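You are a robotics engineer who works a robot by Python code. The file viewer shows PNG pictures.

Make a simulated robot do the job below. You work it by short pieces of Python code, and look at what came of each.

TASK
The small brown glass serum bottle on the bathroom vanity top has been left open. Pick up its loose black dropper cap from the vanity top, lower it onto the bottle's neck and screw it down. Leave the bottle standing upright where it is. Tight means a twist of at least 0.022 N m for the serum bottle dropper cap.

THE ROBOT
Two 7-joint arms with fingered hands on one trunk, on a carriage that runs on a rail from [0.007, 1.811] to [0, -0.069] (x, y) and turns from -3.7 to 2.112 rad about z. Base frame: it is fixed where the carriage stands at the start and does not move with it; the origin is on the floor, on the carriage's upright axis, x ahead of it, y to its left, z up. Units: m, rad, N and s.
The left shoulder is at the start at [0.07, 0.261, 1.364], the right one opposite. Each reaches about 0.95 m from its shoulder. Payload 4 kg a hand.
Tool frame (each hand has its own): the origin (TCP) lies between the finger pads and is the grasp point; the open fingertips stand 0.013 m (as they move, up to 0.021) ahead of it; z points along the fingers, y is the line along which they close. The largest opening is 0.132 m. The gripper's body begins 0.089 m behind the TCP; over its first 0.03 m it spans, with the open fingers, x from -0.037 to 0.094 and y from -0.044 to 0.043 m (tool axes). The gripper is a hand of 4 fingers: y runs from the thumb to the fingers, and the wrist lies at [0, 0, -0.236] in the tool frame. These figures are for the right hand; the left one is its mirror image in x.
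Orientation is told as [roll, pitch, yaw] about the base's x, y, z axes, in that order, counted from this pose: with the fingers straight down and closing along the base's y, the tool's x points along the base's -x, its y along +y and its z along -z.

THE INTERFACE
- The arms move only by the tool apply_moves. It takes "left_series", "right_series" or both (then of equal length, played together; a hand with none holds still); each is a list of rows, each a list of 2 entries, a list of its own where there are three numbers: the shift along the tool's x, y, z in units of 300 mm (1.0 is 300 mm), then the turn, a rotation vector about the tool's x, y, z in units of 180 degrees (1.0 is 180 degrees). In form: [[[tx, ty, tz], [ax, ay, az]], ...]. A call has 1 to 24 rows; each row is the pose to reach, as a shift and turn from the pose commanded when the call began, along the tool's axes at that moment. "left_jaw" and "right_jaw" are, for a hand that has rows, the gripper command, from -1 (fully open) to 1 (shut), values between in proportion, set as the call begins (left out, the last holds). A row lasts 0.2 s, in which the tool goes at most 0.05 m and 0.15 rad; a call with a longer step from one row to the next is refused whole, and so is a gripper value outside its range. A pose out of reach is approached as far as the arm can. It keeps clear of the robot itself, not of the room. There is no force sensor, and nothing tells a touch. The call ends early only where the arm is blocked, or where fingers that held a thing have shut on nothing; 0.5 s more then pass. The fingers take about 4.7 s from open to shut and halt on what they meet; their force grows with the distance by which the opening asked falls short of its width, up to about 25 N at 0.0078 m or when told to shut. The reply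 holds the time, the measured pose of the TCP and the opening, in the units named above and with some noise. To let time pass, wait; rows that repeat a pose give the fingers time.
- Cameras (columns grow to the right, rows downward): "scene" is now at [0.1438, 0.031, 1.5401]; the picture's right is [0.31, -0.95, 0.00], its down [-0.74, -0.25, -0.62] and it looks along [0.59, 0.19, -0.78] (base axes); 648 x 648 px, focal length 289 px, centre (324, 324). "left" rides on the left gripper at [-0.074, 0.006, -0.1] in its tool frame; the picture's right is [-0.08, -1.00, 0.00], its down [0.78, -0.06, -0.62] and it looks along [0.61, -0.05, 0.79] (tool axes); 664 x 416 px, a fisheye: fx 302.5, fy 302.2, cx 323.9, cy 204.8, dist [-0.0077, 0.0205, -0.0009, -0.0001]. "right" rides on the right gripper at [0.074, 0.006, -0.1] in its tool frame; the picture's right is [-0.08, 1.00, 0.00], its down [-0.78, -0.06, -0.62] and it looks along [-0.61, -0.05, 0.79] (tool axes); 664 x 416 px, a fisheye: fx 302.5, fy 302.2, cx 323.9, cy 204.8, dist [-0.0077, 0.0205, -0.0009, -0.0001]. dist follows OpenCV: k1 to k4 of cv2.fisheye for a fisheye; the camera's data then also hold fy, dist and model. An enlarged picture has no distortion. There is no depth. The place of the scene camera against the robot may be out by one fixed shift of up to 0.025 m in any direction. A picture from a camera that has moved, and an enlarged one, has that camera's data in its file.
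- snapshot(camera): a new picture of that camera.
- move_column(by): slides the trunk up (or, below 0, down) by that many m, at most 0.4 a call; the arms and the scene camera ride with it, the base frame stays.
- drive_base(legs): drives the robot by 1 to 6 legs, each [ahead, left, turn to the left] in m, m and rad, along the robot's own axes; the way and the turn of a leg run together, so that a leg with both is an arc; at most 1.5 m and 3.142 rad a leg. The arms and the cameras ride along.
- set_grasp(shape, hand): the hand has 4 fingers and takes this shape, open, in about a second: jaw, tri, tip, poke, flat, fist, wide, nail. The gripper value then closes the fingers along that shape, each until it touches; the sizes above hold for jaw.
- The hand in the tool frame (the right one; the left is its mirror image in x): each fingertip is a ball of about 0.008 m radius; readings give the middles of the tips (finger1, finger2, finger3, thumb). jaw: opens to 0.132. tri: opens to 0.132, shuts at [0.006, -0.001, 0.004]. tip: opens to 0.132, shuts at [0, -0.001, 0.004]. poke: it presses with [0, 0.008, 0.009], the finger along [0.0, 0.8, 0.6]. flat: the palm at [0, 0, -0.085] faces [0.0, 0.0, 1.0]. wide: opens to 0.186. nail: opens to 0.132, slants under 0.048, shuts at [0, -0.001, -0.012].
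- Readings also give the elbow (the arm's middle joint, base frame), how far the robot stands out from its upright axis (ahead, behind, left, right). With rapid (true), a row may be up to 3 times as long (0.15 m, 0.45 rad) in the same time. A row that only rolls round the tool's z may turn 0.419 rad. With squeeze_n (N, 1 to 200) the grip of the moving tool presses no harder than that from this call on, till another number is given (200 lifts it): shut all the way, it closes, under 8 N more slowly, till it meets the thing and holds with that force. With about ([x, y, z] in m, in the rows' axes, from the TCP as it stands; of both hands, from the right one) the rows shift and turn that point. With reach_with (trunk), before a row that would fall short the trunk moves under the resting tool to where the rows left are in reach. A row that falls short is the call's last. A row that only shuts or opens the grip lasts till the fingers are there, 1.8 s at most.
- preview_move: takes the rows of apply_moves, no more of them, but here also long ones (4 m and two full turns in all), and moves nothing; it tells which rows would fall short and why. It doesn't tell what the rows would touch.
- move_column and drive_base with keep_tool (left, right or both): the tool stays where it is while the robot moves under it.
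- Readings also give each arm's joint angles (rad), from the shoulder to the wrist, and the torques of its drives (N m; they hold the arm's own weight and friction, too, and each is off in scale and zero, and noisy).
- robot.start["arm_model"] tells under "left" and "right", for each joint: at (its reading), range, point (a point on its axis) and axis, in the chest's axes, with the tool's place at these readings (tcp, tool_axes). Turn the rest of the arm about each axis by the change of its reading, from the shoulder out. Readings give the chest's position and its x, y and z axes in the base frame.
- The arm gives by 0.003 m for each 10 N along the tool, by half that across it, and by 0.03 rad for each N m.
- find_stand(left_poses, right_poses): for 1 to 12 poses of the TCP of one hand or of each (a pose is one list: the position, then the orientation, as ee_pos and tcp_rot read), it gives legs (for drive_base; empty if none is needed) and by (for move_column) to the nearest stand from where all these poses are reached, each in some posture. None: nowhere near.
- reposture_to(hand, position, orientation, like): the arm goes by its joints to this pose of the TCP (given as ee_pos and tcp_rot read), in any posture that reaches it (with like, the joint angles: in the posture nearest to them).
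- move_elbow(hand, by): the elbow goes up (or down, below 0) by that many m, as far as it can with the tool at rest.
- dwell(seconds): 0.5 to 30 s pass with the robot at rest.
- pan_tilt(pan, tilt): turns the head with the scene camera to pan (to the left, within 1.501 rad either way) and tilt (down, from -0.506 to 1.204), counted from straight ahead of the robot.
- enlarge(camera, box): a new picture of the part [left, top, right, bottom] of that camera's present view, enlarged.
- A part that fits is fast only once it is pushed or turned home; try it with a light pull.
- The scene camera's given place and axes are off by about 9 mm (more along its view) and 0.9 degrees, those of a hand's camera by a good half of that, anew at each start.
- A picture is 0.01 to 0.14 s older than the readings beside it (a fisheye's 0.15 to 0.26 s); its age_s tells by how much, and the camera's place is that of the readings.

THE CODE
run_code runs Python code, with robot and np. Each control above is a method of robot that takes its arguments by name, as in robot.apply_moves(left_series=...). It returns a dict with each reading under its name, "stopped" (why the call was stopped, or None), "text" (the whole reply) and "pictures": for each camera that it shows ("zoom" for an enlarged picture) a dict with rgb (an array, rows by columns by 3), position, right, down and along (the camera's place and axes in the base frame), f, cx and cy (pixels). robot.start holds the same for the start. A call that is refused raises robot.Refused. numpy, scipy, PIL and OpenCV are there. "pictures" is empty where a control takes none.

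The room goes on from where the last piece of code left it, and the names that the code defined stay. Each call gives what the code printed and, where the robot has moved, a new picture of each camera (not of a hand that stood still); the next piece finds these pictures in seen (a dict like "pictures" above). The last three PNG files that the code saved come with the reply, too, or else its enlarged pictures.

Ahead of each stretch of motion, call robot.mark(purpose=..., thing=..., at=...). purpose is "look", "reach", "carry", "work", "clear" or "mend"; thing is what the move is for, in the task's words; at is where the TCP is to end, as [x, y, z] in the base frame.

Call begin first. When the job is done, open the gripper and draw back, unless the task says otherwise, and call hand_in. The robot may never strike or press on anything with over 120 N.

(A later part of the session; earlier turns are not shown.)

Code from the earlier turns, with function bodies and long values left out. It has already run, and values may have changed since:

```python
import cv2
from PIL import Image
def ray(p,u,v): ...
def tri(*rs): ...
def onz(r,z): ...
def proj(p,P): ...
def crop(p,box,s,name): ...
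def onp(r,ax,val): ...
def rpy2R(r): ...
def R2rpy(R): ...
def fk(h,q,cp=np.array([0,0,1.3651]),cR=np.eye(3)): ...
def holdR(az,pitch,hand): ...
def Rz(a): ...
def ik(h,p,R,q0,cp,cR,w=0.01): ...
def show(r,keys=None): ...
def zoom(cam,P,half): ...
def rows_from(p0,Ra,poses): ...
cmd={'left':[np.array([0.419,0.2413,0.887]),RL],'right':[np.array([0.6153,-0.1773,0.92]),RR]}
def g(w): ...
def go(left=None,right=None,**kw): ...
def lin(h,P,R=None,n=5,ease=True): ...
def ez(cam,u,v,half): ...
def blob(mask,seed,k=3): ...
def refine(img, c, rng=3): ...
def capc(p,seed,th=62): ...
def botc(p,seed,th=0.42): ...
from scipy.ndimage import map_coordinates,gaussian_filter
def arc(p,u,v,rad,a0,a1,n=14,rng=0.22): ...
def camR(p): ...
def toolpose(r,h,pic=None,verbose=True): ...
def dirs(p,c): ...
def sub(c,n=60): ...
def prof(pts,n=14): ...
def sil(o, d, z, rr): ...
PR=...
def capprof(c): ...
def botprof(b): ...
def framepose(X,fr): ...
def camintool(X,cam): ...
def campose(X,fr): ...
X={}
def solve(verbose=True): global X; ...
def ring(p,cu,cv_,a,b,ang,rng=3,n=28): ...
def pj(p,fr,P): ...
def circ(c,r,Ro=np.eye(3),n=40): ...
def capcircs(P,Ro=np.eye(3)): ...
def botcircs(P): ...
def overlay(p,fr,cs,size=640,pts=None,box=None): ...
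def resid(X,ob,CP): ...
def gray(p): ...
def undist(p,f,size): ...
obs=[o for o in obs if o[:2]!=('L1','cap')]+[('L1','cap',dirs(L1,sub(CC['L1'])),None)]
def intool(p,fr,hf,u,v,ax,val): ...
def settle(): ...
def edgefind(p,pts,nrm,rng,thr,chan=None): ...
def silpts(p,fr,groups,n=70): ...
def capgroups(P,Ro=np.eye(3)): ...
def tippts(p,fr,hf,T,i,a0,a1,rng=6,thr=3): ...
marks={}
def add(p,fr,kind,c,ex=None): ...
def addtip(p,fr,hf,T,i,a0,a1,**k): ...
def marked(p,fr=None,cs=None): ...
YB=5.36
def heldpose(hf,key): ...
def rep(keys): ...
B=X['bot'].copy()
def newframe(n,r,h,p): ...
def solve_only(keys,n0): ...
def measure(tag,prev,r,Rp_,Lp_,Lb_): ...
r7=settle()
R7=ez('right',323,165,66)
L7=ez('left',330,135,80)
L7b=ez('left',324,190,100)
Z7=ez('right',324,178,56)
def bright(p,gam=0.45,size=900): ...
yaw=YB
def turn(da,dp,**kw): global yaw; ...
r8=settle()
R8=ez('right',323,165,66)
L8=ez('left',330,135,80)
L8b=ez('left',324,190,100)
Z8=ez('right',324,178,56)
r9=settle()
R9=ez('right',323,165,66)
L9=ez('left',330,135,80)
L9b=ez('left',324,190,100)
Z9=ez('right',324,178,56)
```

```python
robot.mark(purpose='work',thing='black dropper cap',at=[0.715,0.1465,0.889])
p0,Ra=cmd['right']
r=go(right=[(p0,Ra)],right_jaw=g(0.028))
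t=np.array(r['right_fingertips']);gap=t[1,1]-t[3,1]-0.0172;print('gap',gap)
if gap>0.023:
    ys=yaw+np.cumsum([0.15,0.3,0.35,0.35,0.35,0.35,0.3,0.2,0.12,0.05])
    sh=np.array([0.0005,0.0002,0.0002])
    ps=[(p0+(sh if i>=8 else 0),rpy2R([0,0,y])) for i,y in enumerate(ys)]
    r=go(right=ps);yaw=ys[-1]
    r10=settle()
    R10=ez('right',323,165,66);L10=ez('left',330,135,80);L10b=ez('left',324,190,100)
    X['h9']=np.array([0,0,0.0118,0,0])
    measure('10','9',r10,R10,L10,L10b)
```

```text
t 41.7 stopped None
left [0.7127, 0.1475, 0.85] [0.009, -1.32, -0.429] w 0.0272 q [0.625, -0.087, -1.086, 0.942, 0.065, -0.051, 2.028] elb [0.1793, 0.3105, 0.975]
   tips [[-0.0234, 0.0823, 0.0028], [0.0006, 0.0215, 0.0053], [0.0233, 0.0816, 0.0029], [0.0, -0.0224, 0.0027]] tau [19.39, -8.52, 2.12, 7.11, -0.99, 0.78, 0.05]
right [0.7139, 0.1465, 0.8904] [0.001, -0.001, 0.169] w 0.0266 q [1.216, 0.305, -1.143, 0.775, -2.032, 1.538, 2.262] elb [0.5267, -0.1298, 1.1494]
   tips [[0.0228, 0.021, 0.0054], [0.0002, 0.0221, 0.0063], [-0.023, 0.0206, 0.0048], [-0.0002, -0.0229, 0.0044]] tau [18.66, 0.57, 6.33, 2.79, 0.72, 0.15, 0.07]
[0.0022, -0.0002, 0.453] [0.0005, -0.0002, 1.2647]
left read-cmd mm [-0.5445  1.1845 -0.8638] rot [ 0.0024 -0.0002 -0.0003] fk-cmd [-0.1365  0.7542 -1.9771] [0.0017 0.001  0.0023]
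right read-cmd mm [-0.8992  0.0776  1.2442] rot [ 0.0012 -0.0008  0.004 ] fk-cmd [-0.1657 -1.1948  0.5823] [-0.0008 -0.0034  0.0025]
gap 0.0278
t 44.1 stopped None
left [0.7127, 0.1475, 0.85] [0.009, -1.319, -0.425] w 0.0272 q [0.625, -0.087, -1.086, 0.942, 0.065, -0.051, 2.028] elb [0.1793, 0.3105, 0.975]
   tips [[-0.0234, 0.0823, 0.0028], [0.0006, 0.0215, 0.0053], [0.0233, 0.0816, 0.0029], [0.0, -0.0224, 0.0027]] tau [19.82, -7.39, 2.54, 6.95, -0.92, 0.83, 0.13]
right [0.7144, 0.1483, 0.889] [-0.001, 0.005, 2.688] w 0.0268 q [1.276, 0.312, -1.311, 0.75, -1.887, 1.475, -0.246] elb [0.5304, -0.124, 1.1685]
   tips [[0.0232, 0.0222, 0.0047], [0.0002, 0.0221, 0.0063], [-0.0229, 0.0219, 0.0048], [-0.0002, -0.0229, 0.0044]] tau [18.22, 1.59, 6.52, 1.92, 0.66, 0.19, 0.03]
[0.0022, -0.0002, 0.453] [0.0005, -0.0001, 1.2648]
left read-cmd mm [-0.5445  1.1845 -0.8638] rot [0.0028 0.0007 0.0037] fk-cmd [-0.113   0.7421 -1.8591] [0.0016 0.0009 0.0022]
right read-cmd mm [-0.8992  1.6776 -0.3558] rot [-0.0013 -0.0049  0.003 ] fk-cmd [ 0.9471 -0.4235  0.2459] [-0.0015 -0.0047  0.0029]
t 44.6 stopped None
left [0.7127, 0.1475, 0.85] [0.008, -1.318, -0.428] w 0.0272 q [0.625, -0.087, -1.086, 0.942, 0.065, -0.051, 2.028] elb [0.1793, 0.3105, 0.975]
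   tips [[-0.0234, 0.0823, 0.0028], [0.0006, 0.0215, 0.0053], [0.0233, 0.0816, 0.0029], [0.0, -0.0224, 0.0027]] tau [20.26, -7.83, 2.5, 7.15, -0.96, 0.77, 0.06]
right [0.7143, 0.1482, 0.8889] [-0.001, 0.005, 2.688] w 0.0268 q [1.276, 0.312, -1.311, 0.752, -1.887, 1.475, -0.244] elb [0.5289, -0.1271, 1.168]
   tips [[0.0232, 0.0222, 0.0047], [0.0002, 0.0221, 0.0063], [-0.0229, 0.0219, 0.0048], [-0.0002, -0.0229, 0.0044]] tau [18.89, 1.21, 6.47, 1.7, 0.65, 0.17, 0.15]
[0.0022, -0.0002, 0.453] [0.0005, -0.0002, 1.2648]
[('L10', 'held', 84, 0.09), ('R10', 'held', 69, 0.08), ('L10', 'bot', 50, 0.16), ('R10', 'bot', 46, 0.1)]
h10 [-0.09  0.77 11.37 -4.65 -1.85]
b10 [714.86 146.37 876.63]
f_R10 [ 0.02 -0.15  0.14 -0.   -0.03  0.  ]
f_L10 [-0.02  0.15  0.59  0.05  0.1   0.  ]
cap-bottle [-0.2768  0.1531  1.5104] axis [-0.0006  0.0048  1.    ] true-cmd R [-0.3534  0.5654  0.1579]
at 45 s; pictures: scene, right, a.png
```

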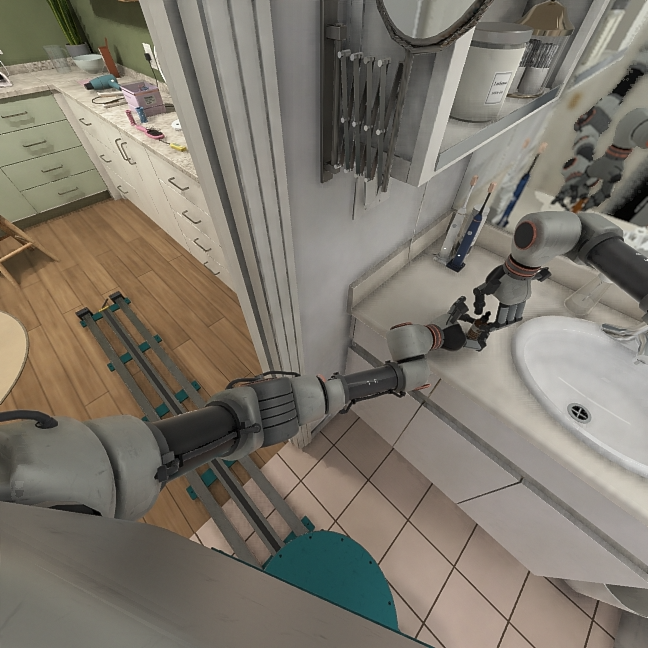

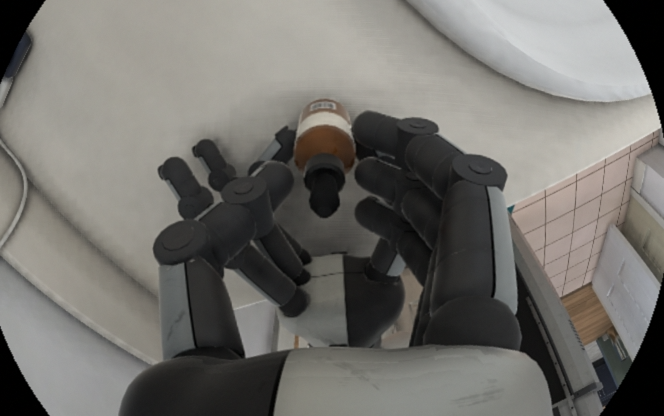

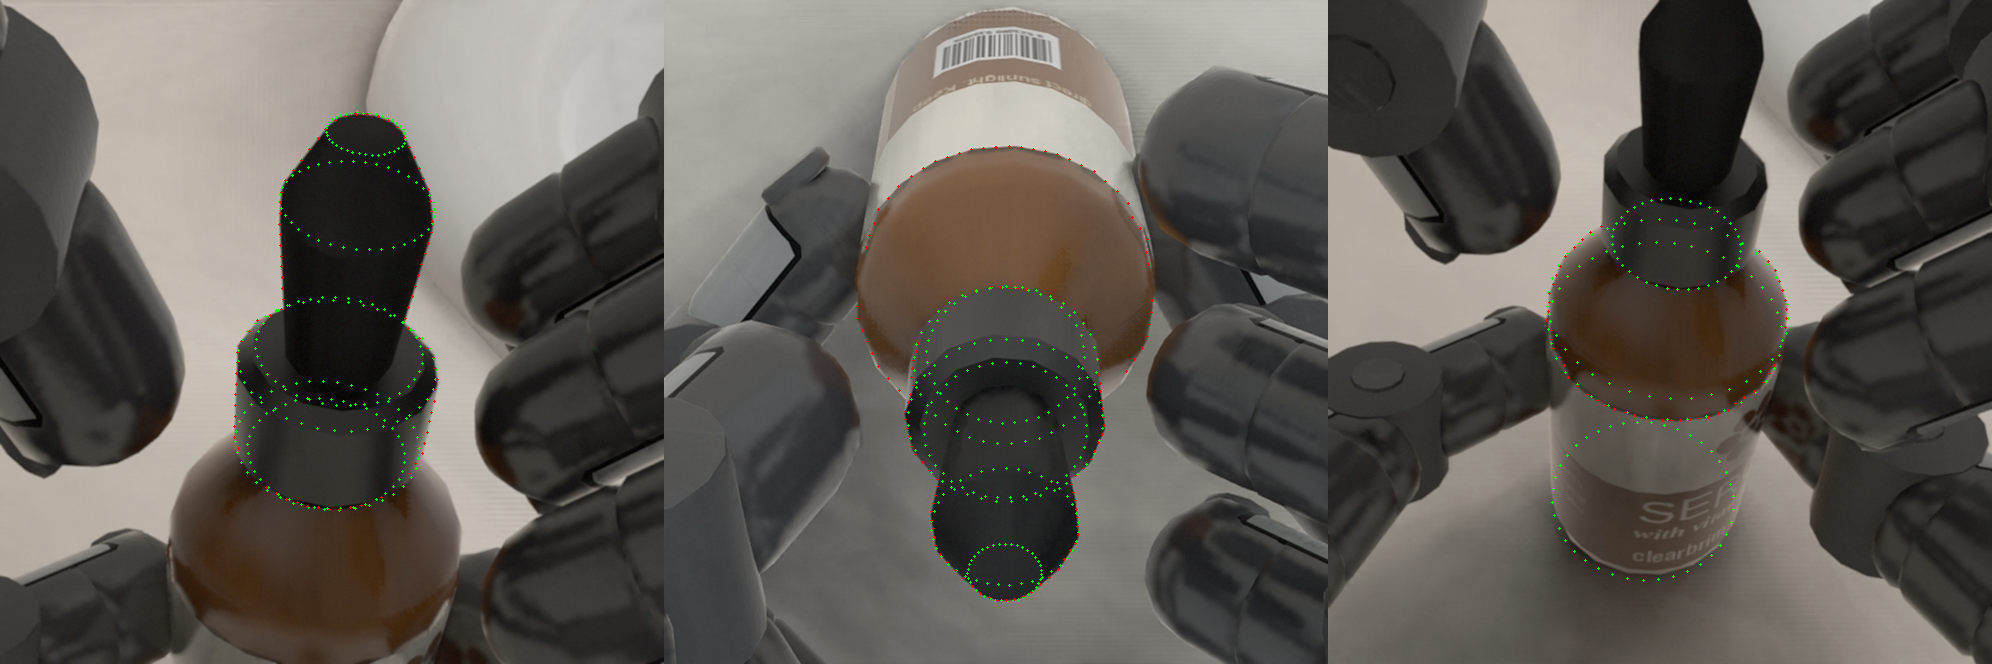

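```python
p0,Ra=cmd['right']
r=go(right=[(p0,Ra)],right_jaw=g(0.0125),squeeze_n=12)
Z10=ez('right',324,178,56)
r=turn(-2.0,[0,0,-0.0007])
r11=settle()
R11=ez('right',323,165,66);L11=ez('left',330,135,80);L11b=ez('left',324,190,100);Z11=ez('right',324,178,56)
measure('11','10',r11,R11,L11,L11b)
Image.fromarray(np.hstack([bright(Z10,0.7),bright(Z11,0.7)])).save('b.png')
```

```text
t 45.9 stopped None
left [0.7126, 0.147, 0.8502] [0.016, -1.322, -0.433] w 0.0272 q [0.625, -0.087, -1.086, 0.944, 0.061, -0.052, 2.028] elb [0.1793, 0.3105, 0.975]
   tips [[-0.0234, 0.0823, 0.0028], [0.0006, 0.0215, 0.0053], [0.0233, 0.0816, 0.0029], [0.0, -0.0224, 0.0027]] tau [19.41, -7.25, 2.83, 6.71, -0.92, 0.46, 0.12]
right [0.7143, 0.1485, 0.8886] [-0.001, 0.005, 2.688] w 0.0164 q [1.276, 0.311, -1.311, 0.749, -1.887, 1.475, -0.244] elb [0.5323, -0.1262, 1.1672]
   tips [[0.0234, 0.0094, 0.0026], [0.0001, 0.0176, 0.0047], [-0.0222, 0.0123, 0.003], [-0.0001, -0.0138, 0.0012]] tau [18.54, 1.1, 6.42, 1.43, 0.63, 0.58, 0.07]
[0.0022, -0.0002, 0.453] [0.0005, -0.0002, 1.2647]
left read-cmd mm [-0.6445  0.6845 -0.6638] rot [ 0.0031 -0.0027  0.0025] fk-cmd [-0.0993  0.1533 -0.989 ] [ 0.0048 -0.0014  0.0009]
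right read-cmd mm [-0.9992  1.8776 -0.7558] rot [-0.0013 -0.0049  0.003 ] fk-cmd [ 0.7677 -0.0592  0.0466] [-0.0014 -0.0044  0.001 ]
t 49.2 stopped None
left [0.7134, 0.1464, 0.8499] [0.021, -1.324, -0.442] w 0.0272 q [0.623, -0.086, -1.086, 0.949, 0.061, -0.052, 2.028] elb [0.1787, 0.3112, 0.9718]
   tips [[-0.0234, 0.0823, 0.0028], [0.0, 0.019, 0.0042], [0.0233, 0.0816, 0.0029], [-0.0007, -0.0238, 0.0046]] tau [21.05, -6.3, 3.76, 5.19, -0.63, 0.16, 0.17]
right [0.7159, 0.1467, 0.8893] [-0.001, -0.002, 0.678] w 0.0139 q [1.23, 0.3, -1.173, 0.752, -2.005, 1.524, 1.744] elb [0.5253, -0.125, 1.1542]
   tips [[0.0226, 0.0125, 0.0039], [-0.0002, 0.0141, 0.0053], [-0.0222, 0.0139, 0.0036], [-0.0001, -0.0147, 0.0031]] tau [16.71, 1.61, 5.6, 2.05, 0.79, 1.01, 0.04]
[0.0022, -0.0002, 0.453] [0.0001, -0.0001, 1.2647]
left read-cmd mm [ 0.1555  0.0845 -0.9638] rot [ 0.0034 -0.0051 -0.0016] fk-cmd [-1.1157 -1.0519  0.0132] [ 0.0022 -0.0034 -0.001 ]
right read-cmd mm [0.6008 0.0776 0.6442] rot [ 0.0005 -0.0022 -0.007 ] fk-cmd [ 1.3582 -0.5505  1.0459] [-0.0011 -0.0024 -0.0069]
t 49.7 stopped None
left [0.7135, 0.1464, 0.8499] [0.019, -1.322, -0.44] w 0.0272 q [0.623, -0.086, -1.086, 0.949, 0.061, -0.052, 2.028] elb [0.1787, 0.3112, 0.9718]
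   tips [[-0.0234, 0.0823, 0.0028], [0.0, 0.019, 0.0042], [0.0233, 0.0816, 0.0029], [-0.0007, -0.0238, 0.0046]] tau [20.25, -6.23, 4.06, 5.53, -0.7, 0.16, 0.14]
right [0.7158, 0.1466, 0.8892] [-0.001, -0.003, 0.683] w 0.0145 q [1.229, 0.302, -1.173, 0.757, -2.005, 1.524, 1.742] elb [0.5259, -0.1277, 1.1565]
   tips [[0.0231, 0.0124, 0.0042], [-0.0002, 0.0141, 0.0053], [-0.0222, 0.0139, 0.0036], [-0.0001, -0.0147, 0.0031]] tau [17.12, 2.05, 5.99, 2.58, 0.9, 1.02, 0.06]
[0.0022, -0.0002, 0.453] [0.0001, -0.0002, 1.2647]
[('L11', 'held', 7, 0.16), ('R11', 'held', 20, 0.09), ('L11', 'bot', 9, 0.24), ('R11', 'bot', 20, 0.15)]
h11 [  0.5    1.6    9.81 -46.86  46.57]
b11 [713.14 144.41 876.86]
f_R11 [ 0.31  0.27  0.29  0.03 -0.05 -0.  ]
f_L11 [-0.21 -0.15 -0.18 -0.02  0.01 -0.  ]
cap-bottle [1.8297 3.2854 3.4849] axis [ 0.062  -0.0075  0.998 ] true-cmd R [1.0287 0.1393 1.501 ]
at 50 s; pictures: scene, right, a.png, b.png
```

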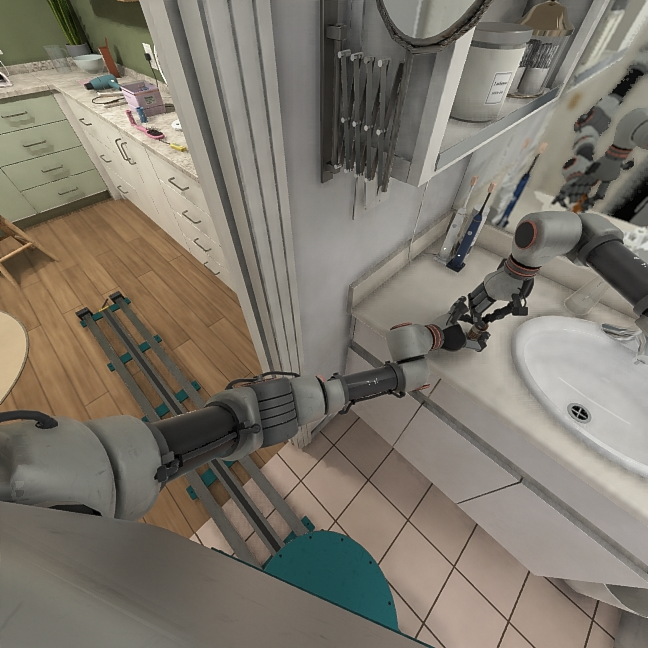

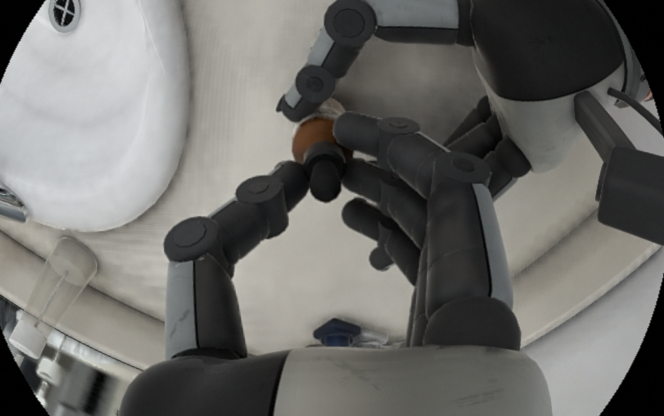

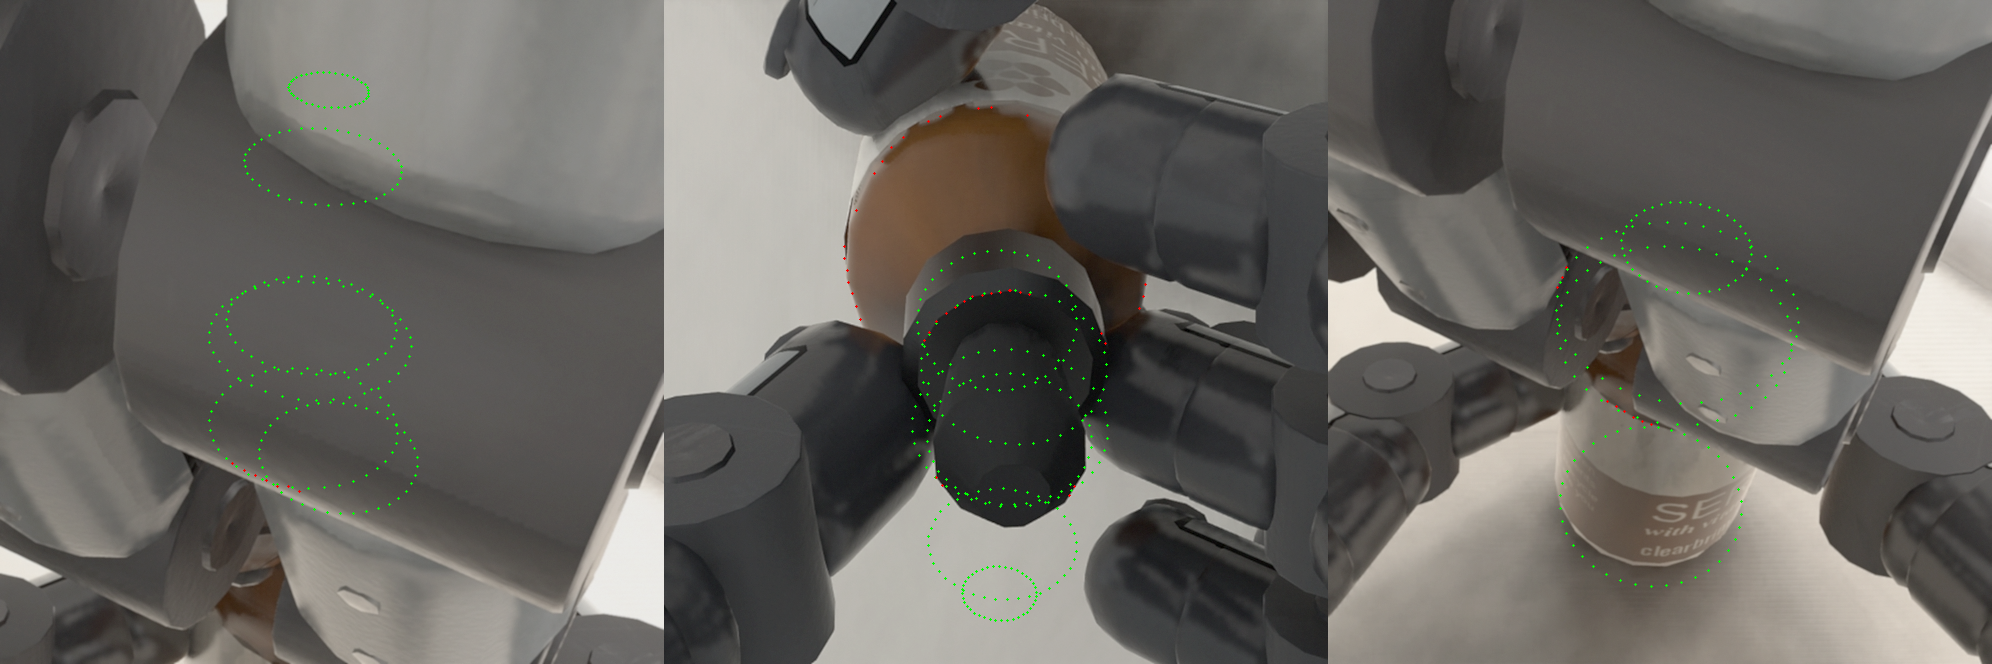

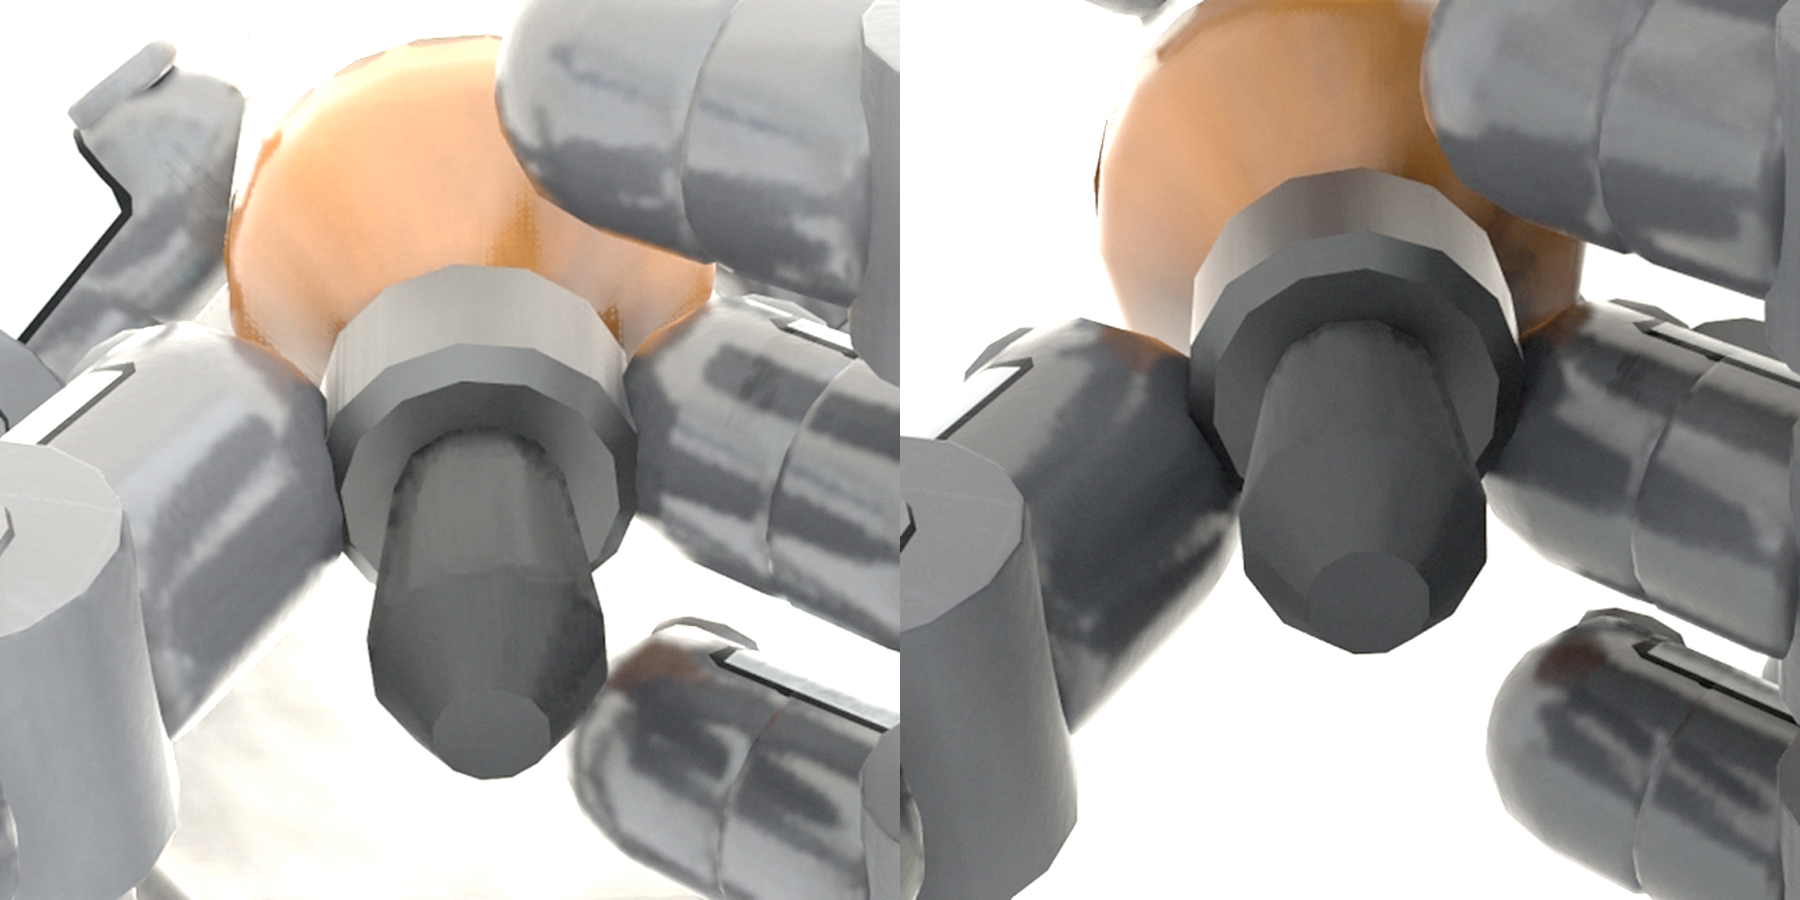

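```python
p0,Ra=cmd['right']
r=go(right=[(p0,Ra)],right_jaw=g(0.027))
r12=settle()
R12=ez('right',323,165,66);L12=ez('left',330,135,80);L12b=ez('left',324,190,100);Z12=ez('right',324,178,56);S12=zoom('scene',B,54)
newframe('R12',r12,'right',R12);newframe('L12',r12,'left',L12)
Bc=X['b10']
Image.fromarray(np.hstack([marked(R12,'R12',capcircs(Bc)+botcircs(Bc)),marked(L12b,'L12',botcircs(Bc)),overlay(S12,'S3',capcircs(Bc)+botcircs(Bc),664)])).save('a.png')
Image.fromarray(np.hstack([bright(Z11,0.7),bright(Z12,0.7)])).save('b.png')
```

```text
t 51.0 stopped None
left [0.713, 0.1475, 0.8489] [0.007, -1.32, -0.426] w 0.0274 q [0.627, -0.087, -1.086, 0.942, 0.065, -0.051, 2.028] elb [0.1772, 0.3092, 0.9751]
   tips [[-0.0234, 0.0823, 0.0028], [0.0003, 0.0199, 0.0047], [0.0233, 0.0816, 0.0029], [0.0003, -0.023, 0.0031]] tau [19.73, -8.01, 2.54, 7.48, -1.0, 0.79, 0.0]
right [0.7162, 0.1456, 0.8896] [0.0, -0.002, 0.688] w 0.0259 q [1.227, 0.304, -1.173, 0.761, -2.004, 1.524, 1.74] elb [0.5264, -0.1246, 1.1523]
   tips [[0.023, 0.0215, 0.0056], [-0.0003, 0.0221, 0.0048], [-0.0229, 0.0204, 0.0046], [-0.0002, -0.0231, 0.0046]] tau [18.72, 1.0, 6.47, 2.17, 0.69, 0.21, 0.06]
[0.0022, -0.0002, 0.453] [0.0005, -0.0002, 1.2647]
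left read-cmd mm [-0.2445  1.1845 -1.9638] rot [0.0019 0.     0.0008] fk-cmd [ 0.6095  1.1189 -0.7066] [ 0.0026 -0.0008  0.0023]
right read-cmd mm [ 0.9008 -1.0224  0.9442] rot [ 0.0013 -0.0015  0.003 ] fk-cmd [ 0.3374 -0.9947  0.0834] [ 0.0003 -0.0013  0.0016]
t 51.5 stopped None
left [0.713, 0.1474, 0.849] [0.008, -1.32, -0.426] w 0.0274 q [0.625, -0.087, -1.086, 0.942, 0.065, -0.051, 2.028] elb [0.1772, 0.3092, 0.9751]
   tips [[-0.0234, 0.0823, 0.0028], [0.0002, 0.0211, 0.0045], [0.0233, 0.0816, 0.0029], [0.0003, -0.023, 0.0031]] tau [19.48, -7.82, 2.34, 7.21, -1.01, 0.83, 0.04]
right [0.7163, 0.1457, 0.8896] [0.0, -0.002, 0.688] w 0.0258 q [1.227, 0.304, -1.173, 0.761, -2.004, 1.524, 1.74] elb [0.5264, -0.1246, 1.1523]
   tips [[0.023, 0.0215, 0.0056], [-0.0003, 0.0221, 0.0048], [-0.0229, 0.0204, 0.0046], [-0.0002, -0.0231, 0.0046]] tau [18.67, 0.92, 6.55, 2.38, 0.67, 0.16, 0.11]
[0.0022, -0.0002, 0.453] [0.0006, -0.0002, 1.2647]
at 52 s; pictures: scene, right, a.png, b.png
```

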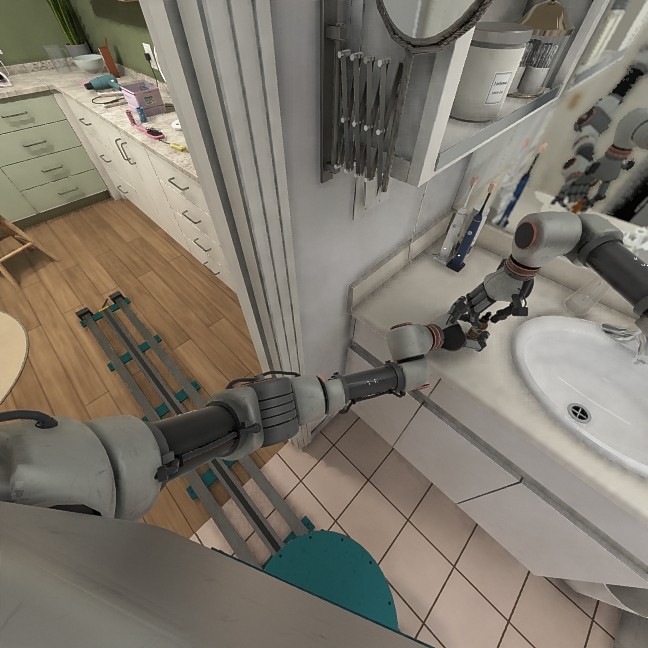

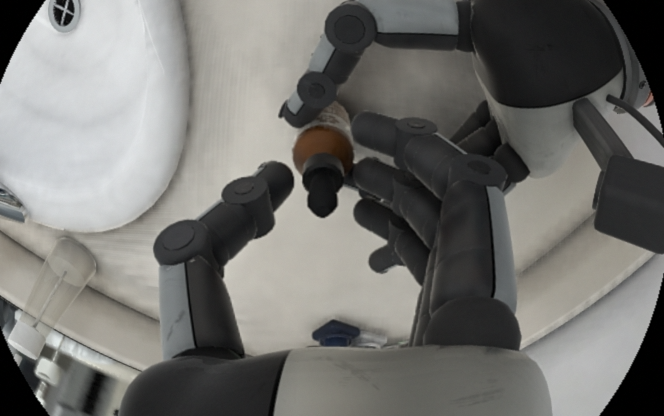

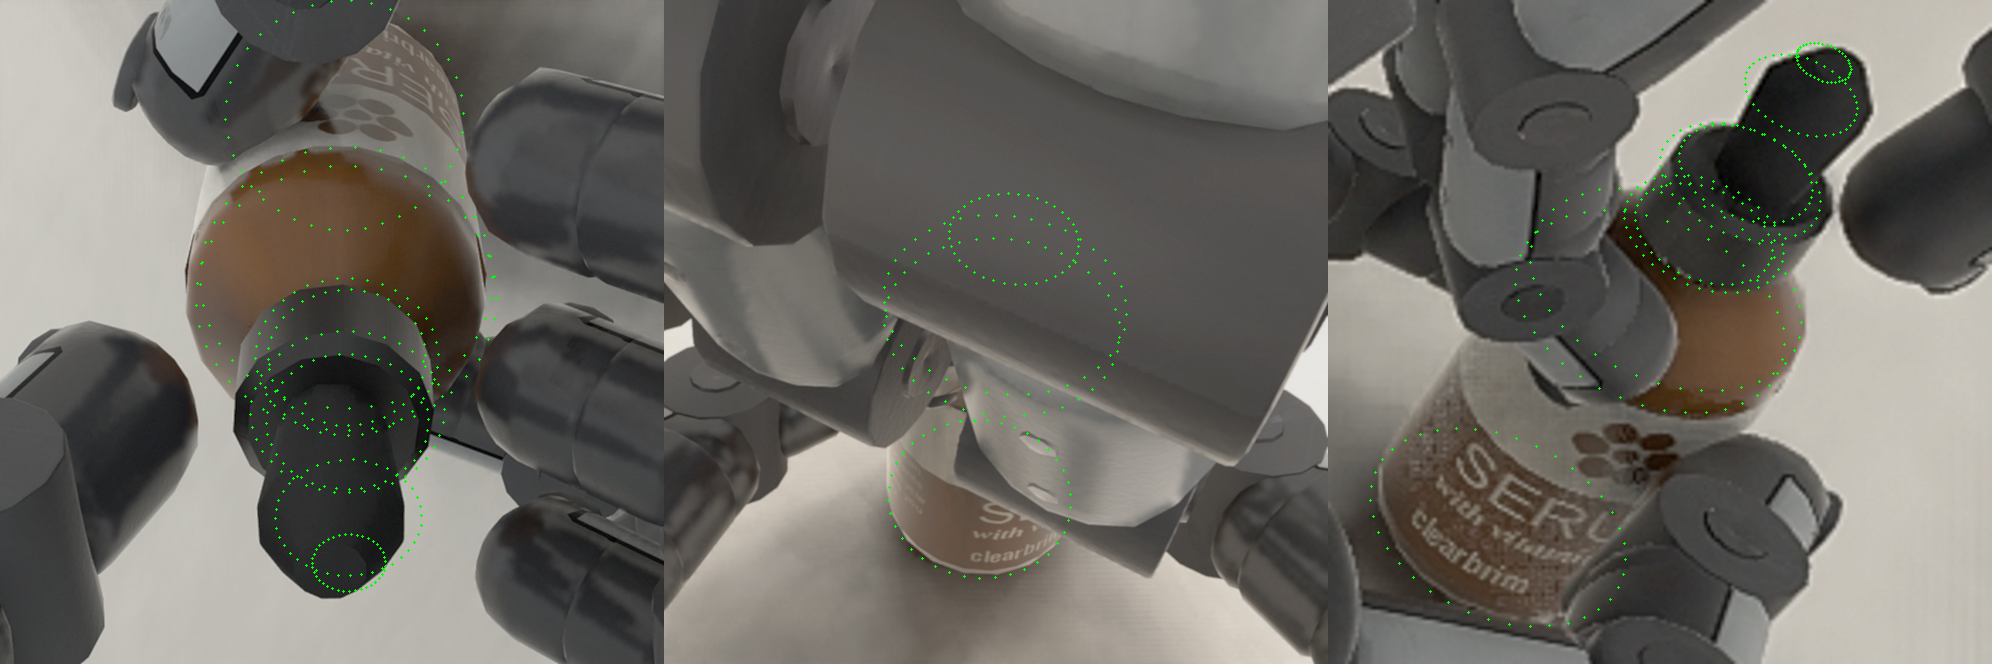

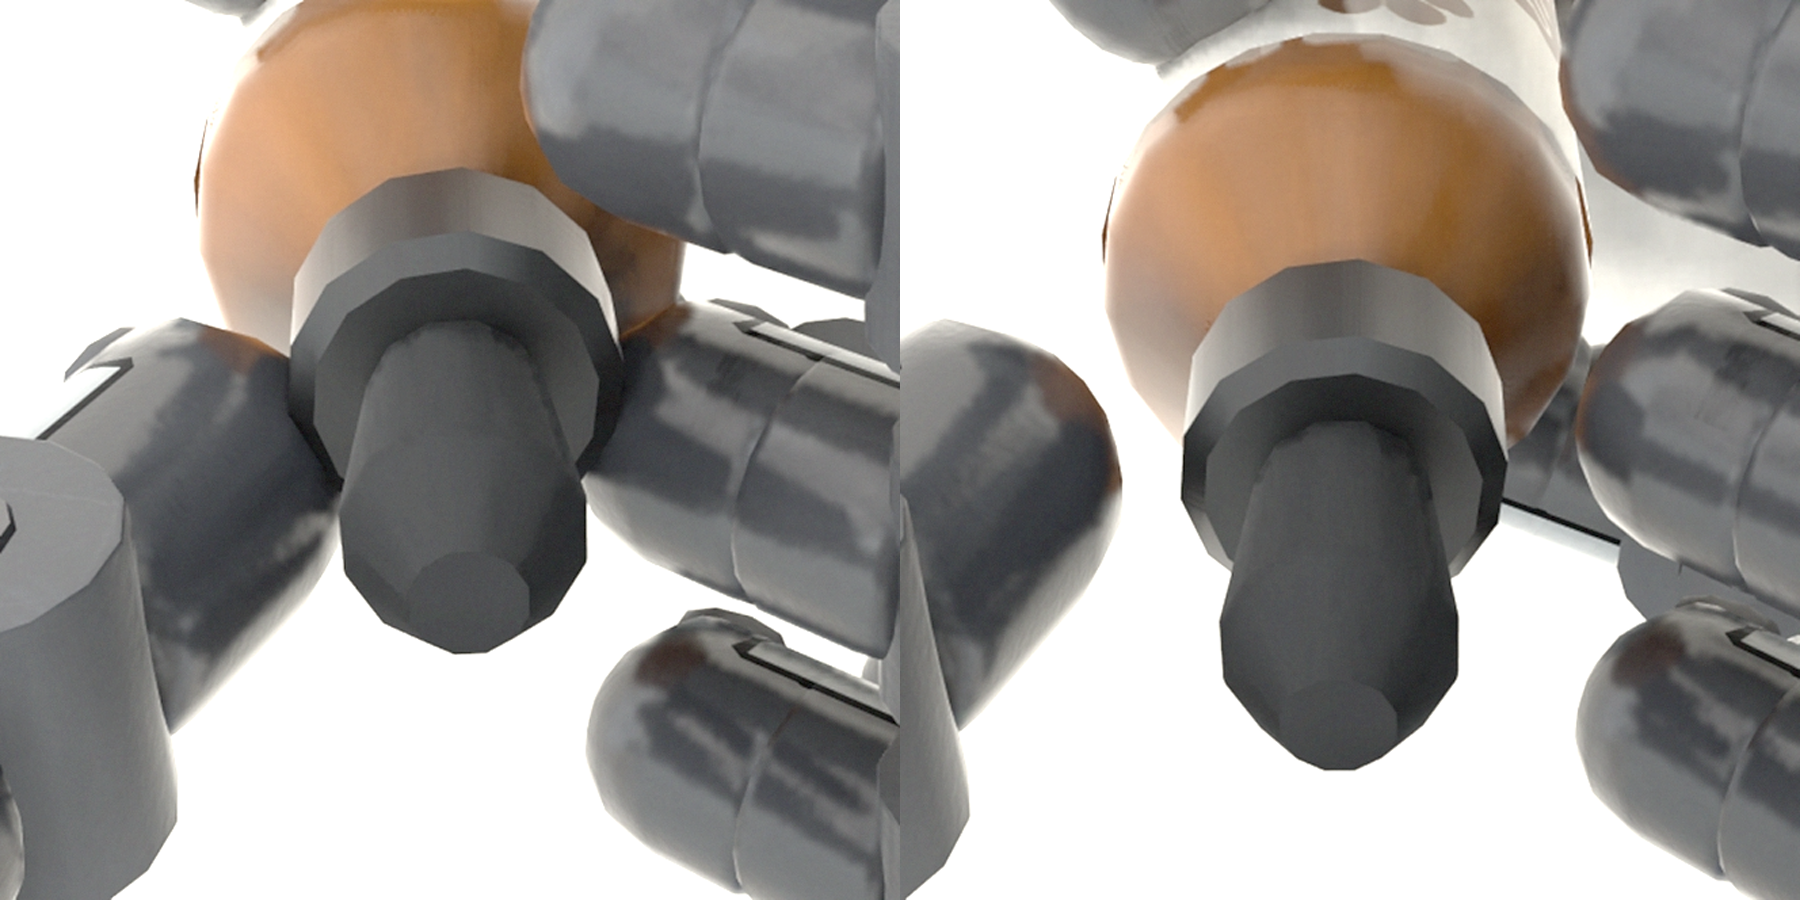

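```python
def measure2(tag,prev,r,Rp_,Sp_,h0):
    fr,hk,bk='R'+tag,'h'+tag,'b'+tag
    newframe(fr,r,'right',Rp_)
    PR[hk]=(np.array(h0,float),[.003,.003,.003,.02,.02]);X[hk]=np.array(h0,float)
    b=X['b'+prev].copy();PR[bk]=(np.r_[b[:2],0.8767],[.002,.002,.0003]);X[bk]=b
    n0=len(obs)
    for rg in(16,8,4):
        del obs[n0:]
        for p in(Rp_,Sp_): marks.pop(id(p),None)
        for p,f_,k in((Sp_,'S3',0.35),(Rp_,fr,1)):
            add(p,f_,'held',edgefind(p,*silpts(p,f_,capgroups(*heldpose(fr,hk)),90),max(2,int(rg*k)),2.5),(fr,hk))
            add(p,f_,'bot',edgefind(p,*silpts(p,f_,[botcircs(X[bk])[:3]]),max(2,int(rg*k)),6,2),bk)
        res=solve_only(['f_'+fr,hk,bk],n0)
    del obs[n0:]
    print(res);rep([hk,bk,'f_'+fr]);Pc,Rc_=heldpose(fr,hk);print('cap-bottle',(Pc-X[bk])*1e3,'axis',Rc_[:,2],'true-cmd R',(framepose(X,fr)[0]-cmd['right'][0])*1e3)
    cs=capcircs(Pc,Rc_)+botcircs(X[bk])[:3]
    Image.fromarray(np.hstack([marked(Rp_,fr,cs),overlay(Sp_,'S3',cs,664)])).save('a.png')
measure2('12','10',r12,R12,S12,[0,0,0.012,0,0])
def facet(p,fr,hf,hk,N=14):
    # score the 14-gon's edges (collar rim and chamfer) against the picture's gradients, as a function of world angle
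    Pc,Rc_=heldpose(hf,hk);c=X['capP'];ax=Rc_[:,2];e1=np.array([1,0,0.])-ax*ax[0];e1/=np.linalg.norm(e1);e2=np.cross(ax,e1)
    im=gaussian_filter(np.log(np.array(p['rgb'],float).mean(2)+8),0.8);o,_=campose(X,fr);az=np.arctan2(*(o-Pc)[[1,0]])
    out=[]
    for z,rad in((0,c[0]),(c[1],c[0]),(c[3],c[2])):
        th=az+np.linspace(-2.5,2.5,150,endpoint=False)*2*np.pi/N;rr=rad+np.arange(-0.0009,0.0009,0.00002)
        P=Pc+ax*z+rr[None,:,None]*(np.cos(th)[:,None,None]*e1+np.sin(th)[:,None,None]*e2)
        q=pj(p,fr,P.reshape(-1,3));v=map_coordinates(im,[q[:,1],q[:,0]],order=3).reshape(len(th),-1)
        e=rr[np.abs(np.gradient(v,axis=1)).argmax(1)]
        A=np.c_[np.ones_like(th),np.cos(th),np.sin(th),np.cos(N*th),np.sin(N*th)];w=np.ones(len(th))
        for it in range(8):
            k=np.linalg.lstsq(A*w[:,None],e*w,rcond=None)[0];w=1/np.sqrt(1+((e-A@k)/0.0001)**2)
        out.append((round(float(np.degrees(np.arctan2(k[4],k[3]))/N%(360/N)),1),round(float(np.hypot(k[3],k[4])*1e3),2)))
    return out
for t,p in(('7',Z7),('8',Z8),('9',Z9),('10',R10),('12',Z12)): print(t,facet(p,'R'+t,'R'+t,'h'+t))
print('L10',facet(L10,'L10','R10','h10'))
```

```text
[('S3', 'held', 81, 0.1), ('S3', 'bot', 32, 0.13), ('R12', 'held', 77, 0.1), ('R12', 'bot', 50, 0.1)]
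h12 [  0.6    0.02  10.27  -5.21 -23.43]
b12 [714.48 145.4  876.65]
f_R12 [-0.67  0.23 -0.72  0.38 -0.14 -0.  ]
cap-bottle [ 0.2569 -0.0365  1.2903] axis [-0.0166 -0.0199  0.9997] true-cmd R [-0.0986 -0.9087 -0.4468]
7 [(16.9, 0.07), (15.9, 0.1), (15.9, 0.08)]
8 [(18.5, 0.09), (17.9, 0.09), (18.8, 0.08)]
9 [(3.6, 0.1), (20.7, 0.1), (21.4, 0.06)]
10 [(3.9, 0.09), (3.7, 0.09), (4.1, 0.07)]
12 [(4.6, 0.1), (4.5, 0.09), (4.7, 0.08)]
L10 [(2.0, 0.1), (3.6, 0.1), (3.0, 0.07)]
at 52 s; pictures: a.png
```

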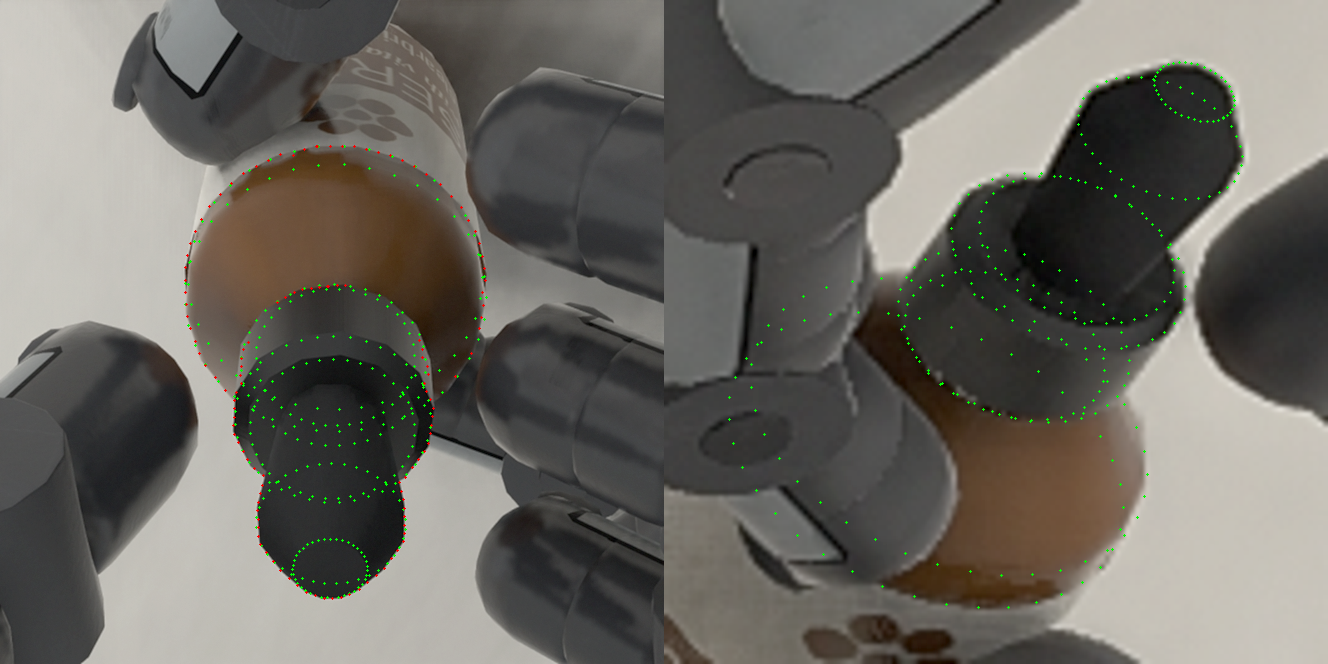

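```python
robot.mark(purpose='work',thing='black dropper cap',at=[0.7148,0.1458,0.889])
r=turn(0.56,[-0.0005,-0.0008,0.0005])
p0,Ra=cmd['right']
r=go(right=[(p0,Ra)],right_jaw=g(0.0122),squeeze_n=18)
def taus(n):
    T=[]
    for i in range(n):
        r=robot.dwell(seconds=0.5);T.append(r['right_joint torques']+r['left_joint torques'])
    T=np.array(T);print('tauR',T[:,:7].mean(0),'tauL',T[:,7:].mean(0),'t7',T[:,6]);show(r);return r
r13=taus(2)
R13=ez('right',323,165,66);Z13=ez('right',324,178,56);L13b=ez('left',324,235,56);S13=zoom('scene',B,54)
p0,Ra=cmd['right']
r=go(right=[(p0,rpy2R([0,0,yaw-a])) for a in(0.05,0.11,0.17,0.21)]);yaw-=0.21
r14=taus(2)
R14=ez('right',323,165,66);Z14=ez('right',324,178,56);L14b=ez('left',324,235,56);S14=zoom('scene',B,54)
measure2('13','12',r13,R13,S13,[0,0,0.0115,0,0]);measure2('14','13',r14,R14,S14,[0.001,0,0.0115,0,0])
for t,p in(('12',Z12),('13',Z13),('14',Z14)): print(t,facet(p,'R'+t,'R'+t,'h'+t))
Image.fromarray(np.hstack([bright(Z13,0.7),bright(Z14,0.7)])).save('b.png')
Image.fromarray(np.vstack([np.hstack([marked(L13b),marked(L14b)]),np.hstack([marked(R13),marked(R14)])])).save('c.png')
```

```text
t 52.7 stopped None
left [0.713, 0.1473, 0.8489] [0.008, -1.32, -0.426] w 0.0274 q [0.625, -0.087, -1.086, 0.942, 0.065, -0.051, 2.028] elb [0.1772, 0.3092, 0.9751]
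   tips [[-0.0234, 0.0823, 0.0028], [0.0002, 0.0211, 0.0045], [0.0233, 0.0816, 0.0029], [0.0003, -0.023, 0.0031]] tau [20.21, -7.68, 2.46, 7.41, -1.0, 0.81, 0.08]
right [0.7135, 0.1457, 0.8891] [-0.001, -0.001, 1.249] w 0.0258 q [1.241, 0.311, -1.213, 0.764, -1.967, 1.513, 1.185] elb [0.5265, -0.1285, 1.1591]
   tips [[0.023, 0.0215, 0.0056], [-0.0003, 0.0221, 0.0048], [-0.0229, 0.0204, 0.0046], [-0.0002, -0.0231, 0.0046]] tau [18.55, 0.55, 6.46, 1.96, 0.7, 0.21, 0.11]
[0.0022, -0.0002, 0.453] [0.0006, -0.0003, 1.2647]
left read-cmd mm [-0.2445  0.9845 -1.9638] rot [ 0.0021 -0.0001  0.0018] fk-cmd [-0.0546  0.6253 -1.9952] [0.0018 0.001  0.0022]
right read-cmd mm [-1.2992 -0.1224 -0.0558] rot [ 0.0006 -0.0013  0.004 ] fk-cmd [ 0.3396 -1.1358  0.5892] [0.0003 0.0003 0.0033]
t 53.8 stopped None
left [0.7121, 0.1472, 0.8508] [0.011, -1.321, -0.428] w 0.0275 q [0.625, -0.086, -1.086, 0.946, 0.063, -0.052, 2.028] elb [0.1803, 0.31, 0.9743]
   tips [[-0.0234, 0.0823, 0.0028], [0.0002, 0.0211, 0.0045], [0.0233, 0.0816, 0.0029], [0.0003, -0.023, 0.0031]] tau [18.5, -7.44, 2.52, 6.61, -0.95, 0.62, 0.03]
right [0.7134, 0.1459, 0.8892] [-0.003, 0.0, 1.247] w 0.0138 q [1.241, 0.311, -1.213, 0.763, -1.969, 1.513, 1.187] elb [0.5265, -0.1285, 1.1591]
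   tips [[0.0223, 0.0104, 0.0039], [-0.0002, 0.0179, 0.006], [-0.0227, 0.0121, 0.0031], [0.0002, -0.0133, 0.0016]] tau [18.3, 0.63, 6.84, 2.08, 0.87, 0.36, 0.03]
[0.0022, -0.0002, 0.453] [0.0003, -0.0002, 1.2647]
left read-cmd mm [-1.1445  0.8845 -0.0638] rot [ 0.0024 -0.0013  0.0027] fk-cmd [-0.2373  0.3129 -0.2979] [ 0.0029 -0.002   0.0009]
right read-cmd mm [-1.3992  0.0776  0.0442] rot [-0.001  -0.0028  0.002 ] fk-cmd [ 0.7193 -1.5759  0.5796] [-0.0014 -0.0013  0.0006]
tauR [18.26   1.305  6.34   2.245  0.79   0.26   0.105] tauL [19.69  -7.755  2.625  6.685 -0.865  0.495  0.115] t7 [0.1  0.11]
t 54.8 stopped None
left [0.7125, 0.1448, 0.8498] [0.01, -1.321, -0.426] w 0.0275 q [0.625, -0.087, -1.086, 0.944, 0.063, -0.051, 2.028] elb [0.1799, 0.3101, 0.9759]
   tips [[-0.0234, 0.0823, 0.0028], [0.0002, 0.0211, 0.0045], [0.0233, 0.0816, 0.0029], [0.0003, -0.023, 0.0031]] tau [19.82, -7.41, 2.53, 7.15, -0.92, 0.53, 0.08]
right [0.7135, 0.1459, 0.8894] [-0.003, 0.0, 1.247] w 0.0126 q [1.241, 0.311, -1.213, 0.764, -1.969, 1.513, 1.189] elb [0.5291, -0.1305, 1.1587]
   tips [[0.0231, 0.0129, 0.0052], [-0.0006, 0.0169, 0.0047], [-0.0237, 0.0135, 0.0049], [-0.0001, -0.0156, 0.0046]] tau [17.93, 1.46, 6.38, 2.0, 0.8, 0.2, 0.11]
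[0.0022, -0.0002, 0.453] [0.0004, -0.0002, 1.2647]
t 56.1 stopped None
left [0.7124, 0.1446, 0.85] [0.012, -1.322, -0.432] w 0.0274 q [0.625, -0.086, -1.087, 0.944, 0.065, -0.051, 2.03] elb [0.181, 0.3124, 0.9746]
   tips [[-0.0234, 0.0823, 0.0028], [0.0002, 0.0211, 0.0045], [0.0233, 0.0816, 0.0029], [0.0003, -0.023, 0.0031]] tau [20.33, -7.77, 2.86, 6.85, -0.96, 0.57, 0.08]
right [0.7143, 0.1455, 0.8901] [-0.003, -0.002, 1.037] w 0.014 q [1.239, 0.309, -1.204, 0.766, -1.979, 1.515, 1.398] elb [0.527, -0.1272, 1.1586]
   tips [[0.0231, 0.0129, 0.0052], [-0.0006, 0.0169, 0.0047], [-0.0227, 0.0137, 0.0033], [-0.0001, -0.0156, 0.0046]] tau [18.54, 0.76, 5.85, 2.15, 0.74, 0.43, 0.1]
[0.0022, -0.0002, 0.453] [0.0005, -0.0002, 1.2647]
left read-cmd mm [-0.8445 -1.7155 -0.8638] rot [ 0.0022 -0.0023 -0.0004] fk-cmd [-0.3355  0.4162 -1.5237] [0.0004 0.0007 0.0015]
right read-cmd mm [-0.4992 -0.3224  0.9442] rot [ 0.0002 -0.0036  0.002 ] fk-cmd [ 0.8442 -0.204   1.3213] [-0.0003 -0.0049  0.0019]
tauR [18.195  1.575  6.31   2.415  0.73   0.42   0.075] tauL [20.125 -7.29   2.815  6.75  -0.93   0.6    0.135] t7 [0.09 0.06]
t 57.1 stopped None
left [0.7125, 0.1446, 0.8499] [0.013, -1.322, -0.432] w 0.0274 q [0.625, -0.086, -1.087, 0.944, 0.065, -0.051, 2.028] elb [0.181, 0.3124, 0.9746]
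   tips [[-0.0234, 0.0823, 0.0028], [0.0002, 0.0211, 0.0045], [0.0233, 0.0816, 0.0029], [0.0003, -0.023, 0.0031]] tau [20.12, -7.06, 2.91, 6.49, -0.97, 0.62, 0.13]
right [0.7143, 0.1455, 0.8902] [-0.004, -0.001, 1.037] w 0.014 q [1.239, 0.309, -1.204, 0.766, -1.979, 1.515, 1.396] elb [0.527, -0.1272, 1.1586]
   tips [[0.0231, 0.0129, 0.0052], [0.0001, 0.0168, 0.006], [-0.0227, 0.0137, 0.0033], [-0.0001, -0.0156, 0.0046]] tau [18.27, 1.48, 6.49, 2.37, 0.71, 0.41, 0.06]
[0.0022, -0.0002, 0.453] [0.0005, -0.0002, 1.2647]
[('S3', 'held', 27, 0.16), ('S3', 'bot', 28, 0.04), ('R13', 'held', 61, 0.1), ('R13', 'bot', 26, 0.08)]
h13 [  0.46   1.5   10.61  26.44 -24.75]
b13 [713.94 145.79 876.44]
f_R13 [-0.4  -0.22  0.29  0.07  0.14  0.01]
cap-bottle [-1.1237 -0.4568  3.1782] axis [-0.035  -0.0143  0.9993] true-cmd R [-0.4352 -0.5222  1.0702]
[('S3', 'held', 33, 0.19), ('S3', 'bot', 30, 0.1), ('R14', 'held', 63, 0.07), ('R14', 'bot', 28, 0.12)]
h14 [  0.85   0.9   11.09  22.33 -31.86]
b14 [714.1  145.67 876.39]
f_R14 [-0.64 -0.03  0.29 -0.05  0.21 -0.  ]
cap-bottle [-0.8371 -0.3062  3.4562] axis [-0.0396 -0.015   0.9991] true-cmd R [-0.3751 -0.1732  1.7884]
12 [(4.6, 0.1), (4.5, 0.09), (4.7, 0.08)]
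13 [(5.3, 0.08), (5.0, 0.1), (5.1, 0.07)]
14 [(3.2, 0.1), (2.9, 0.09), (3.8, 0.08)]
at 57 s; pictures: scene, right, a.png, b.png, c.png
```

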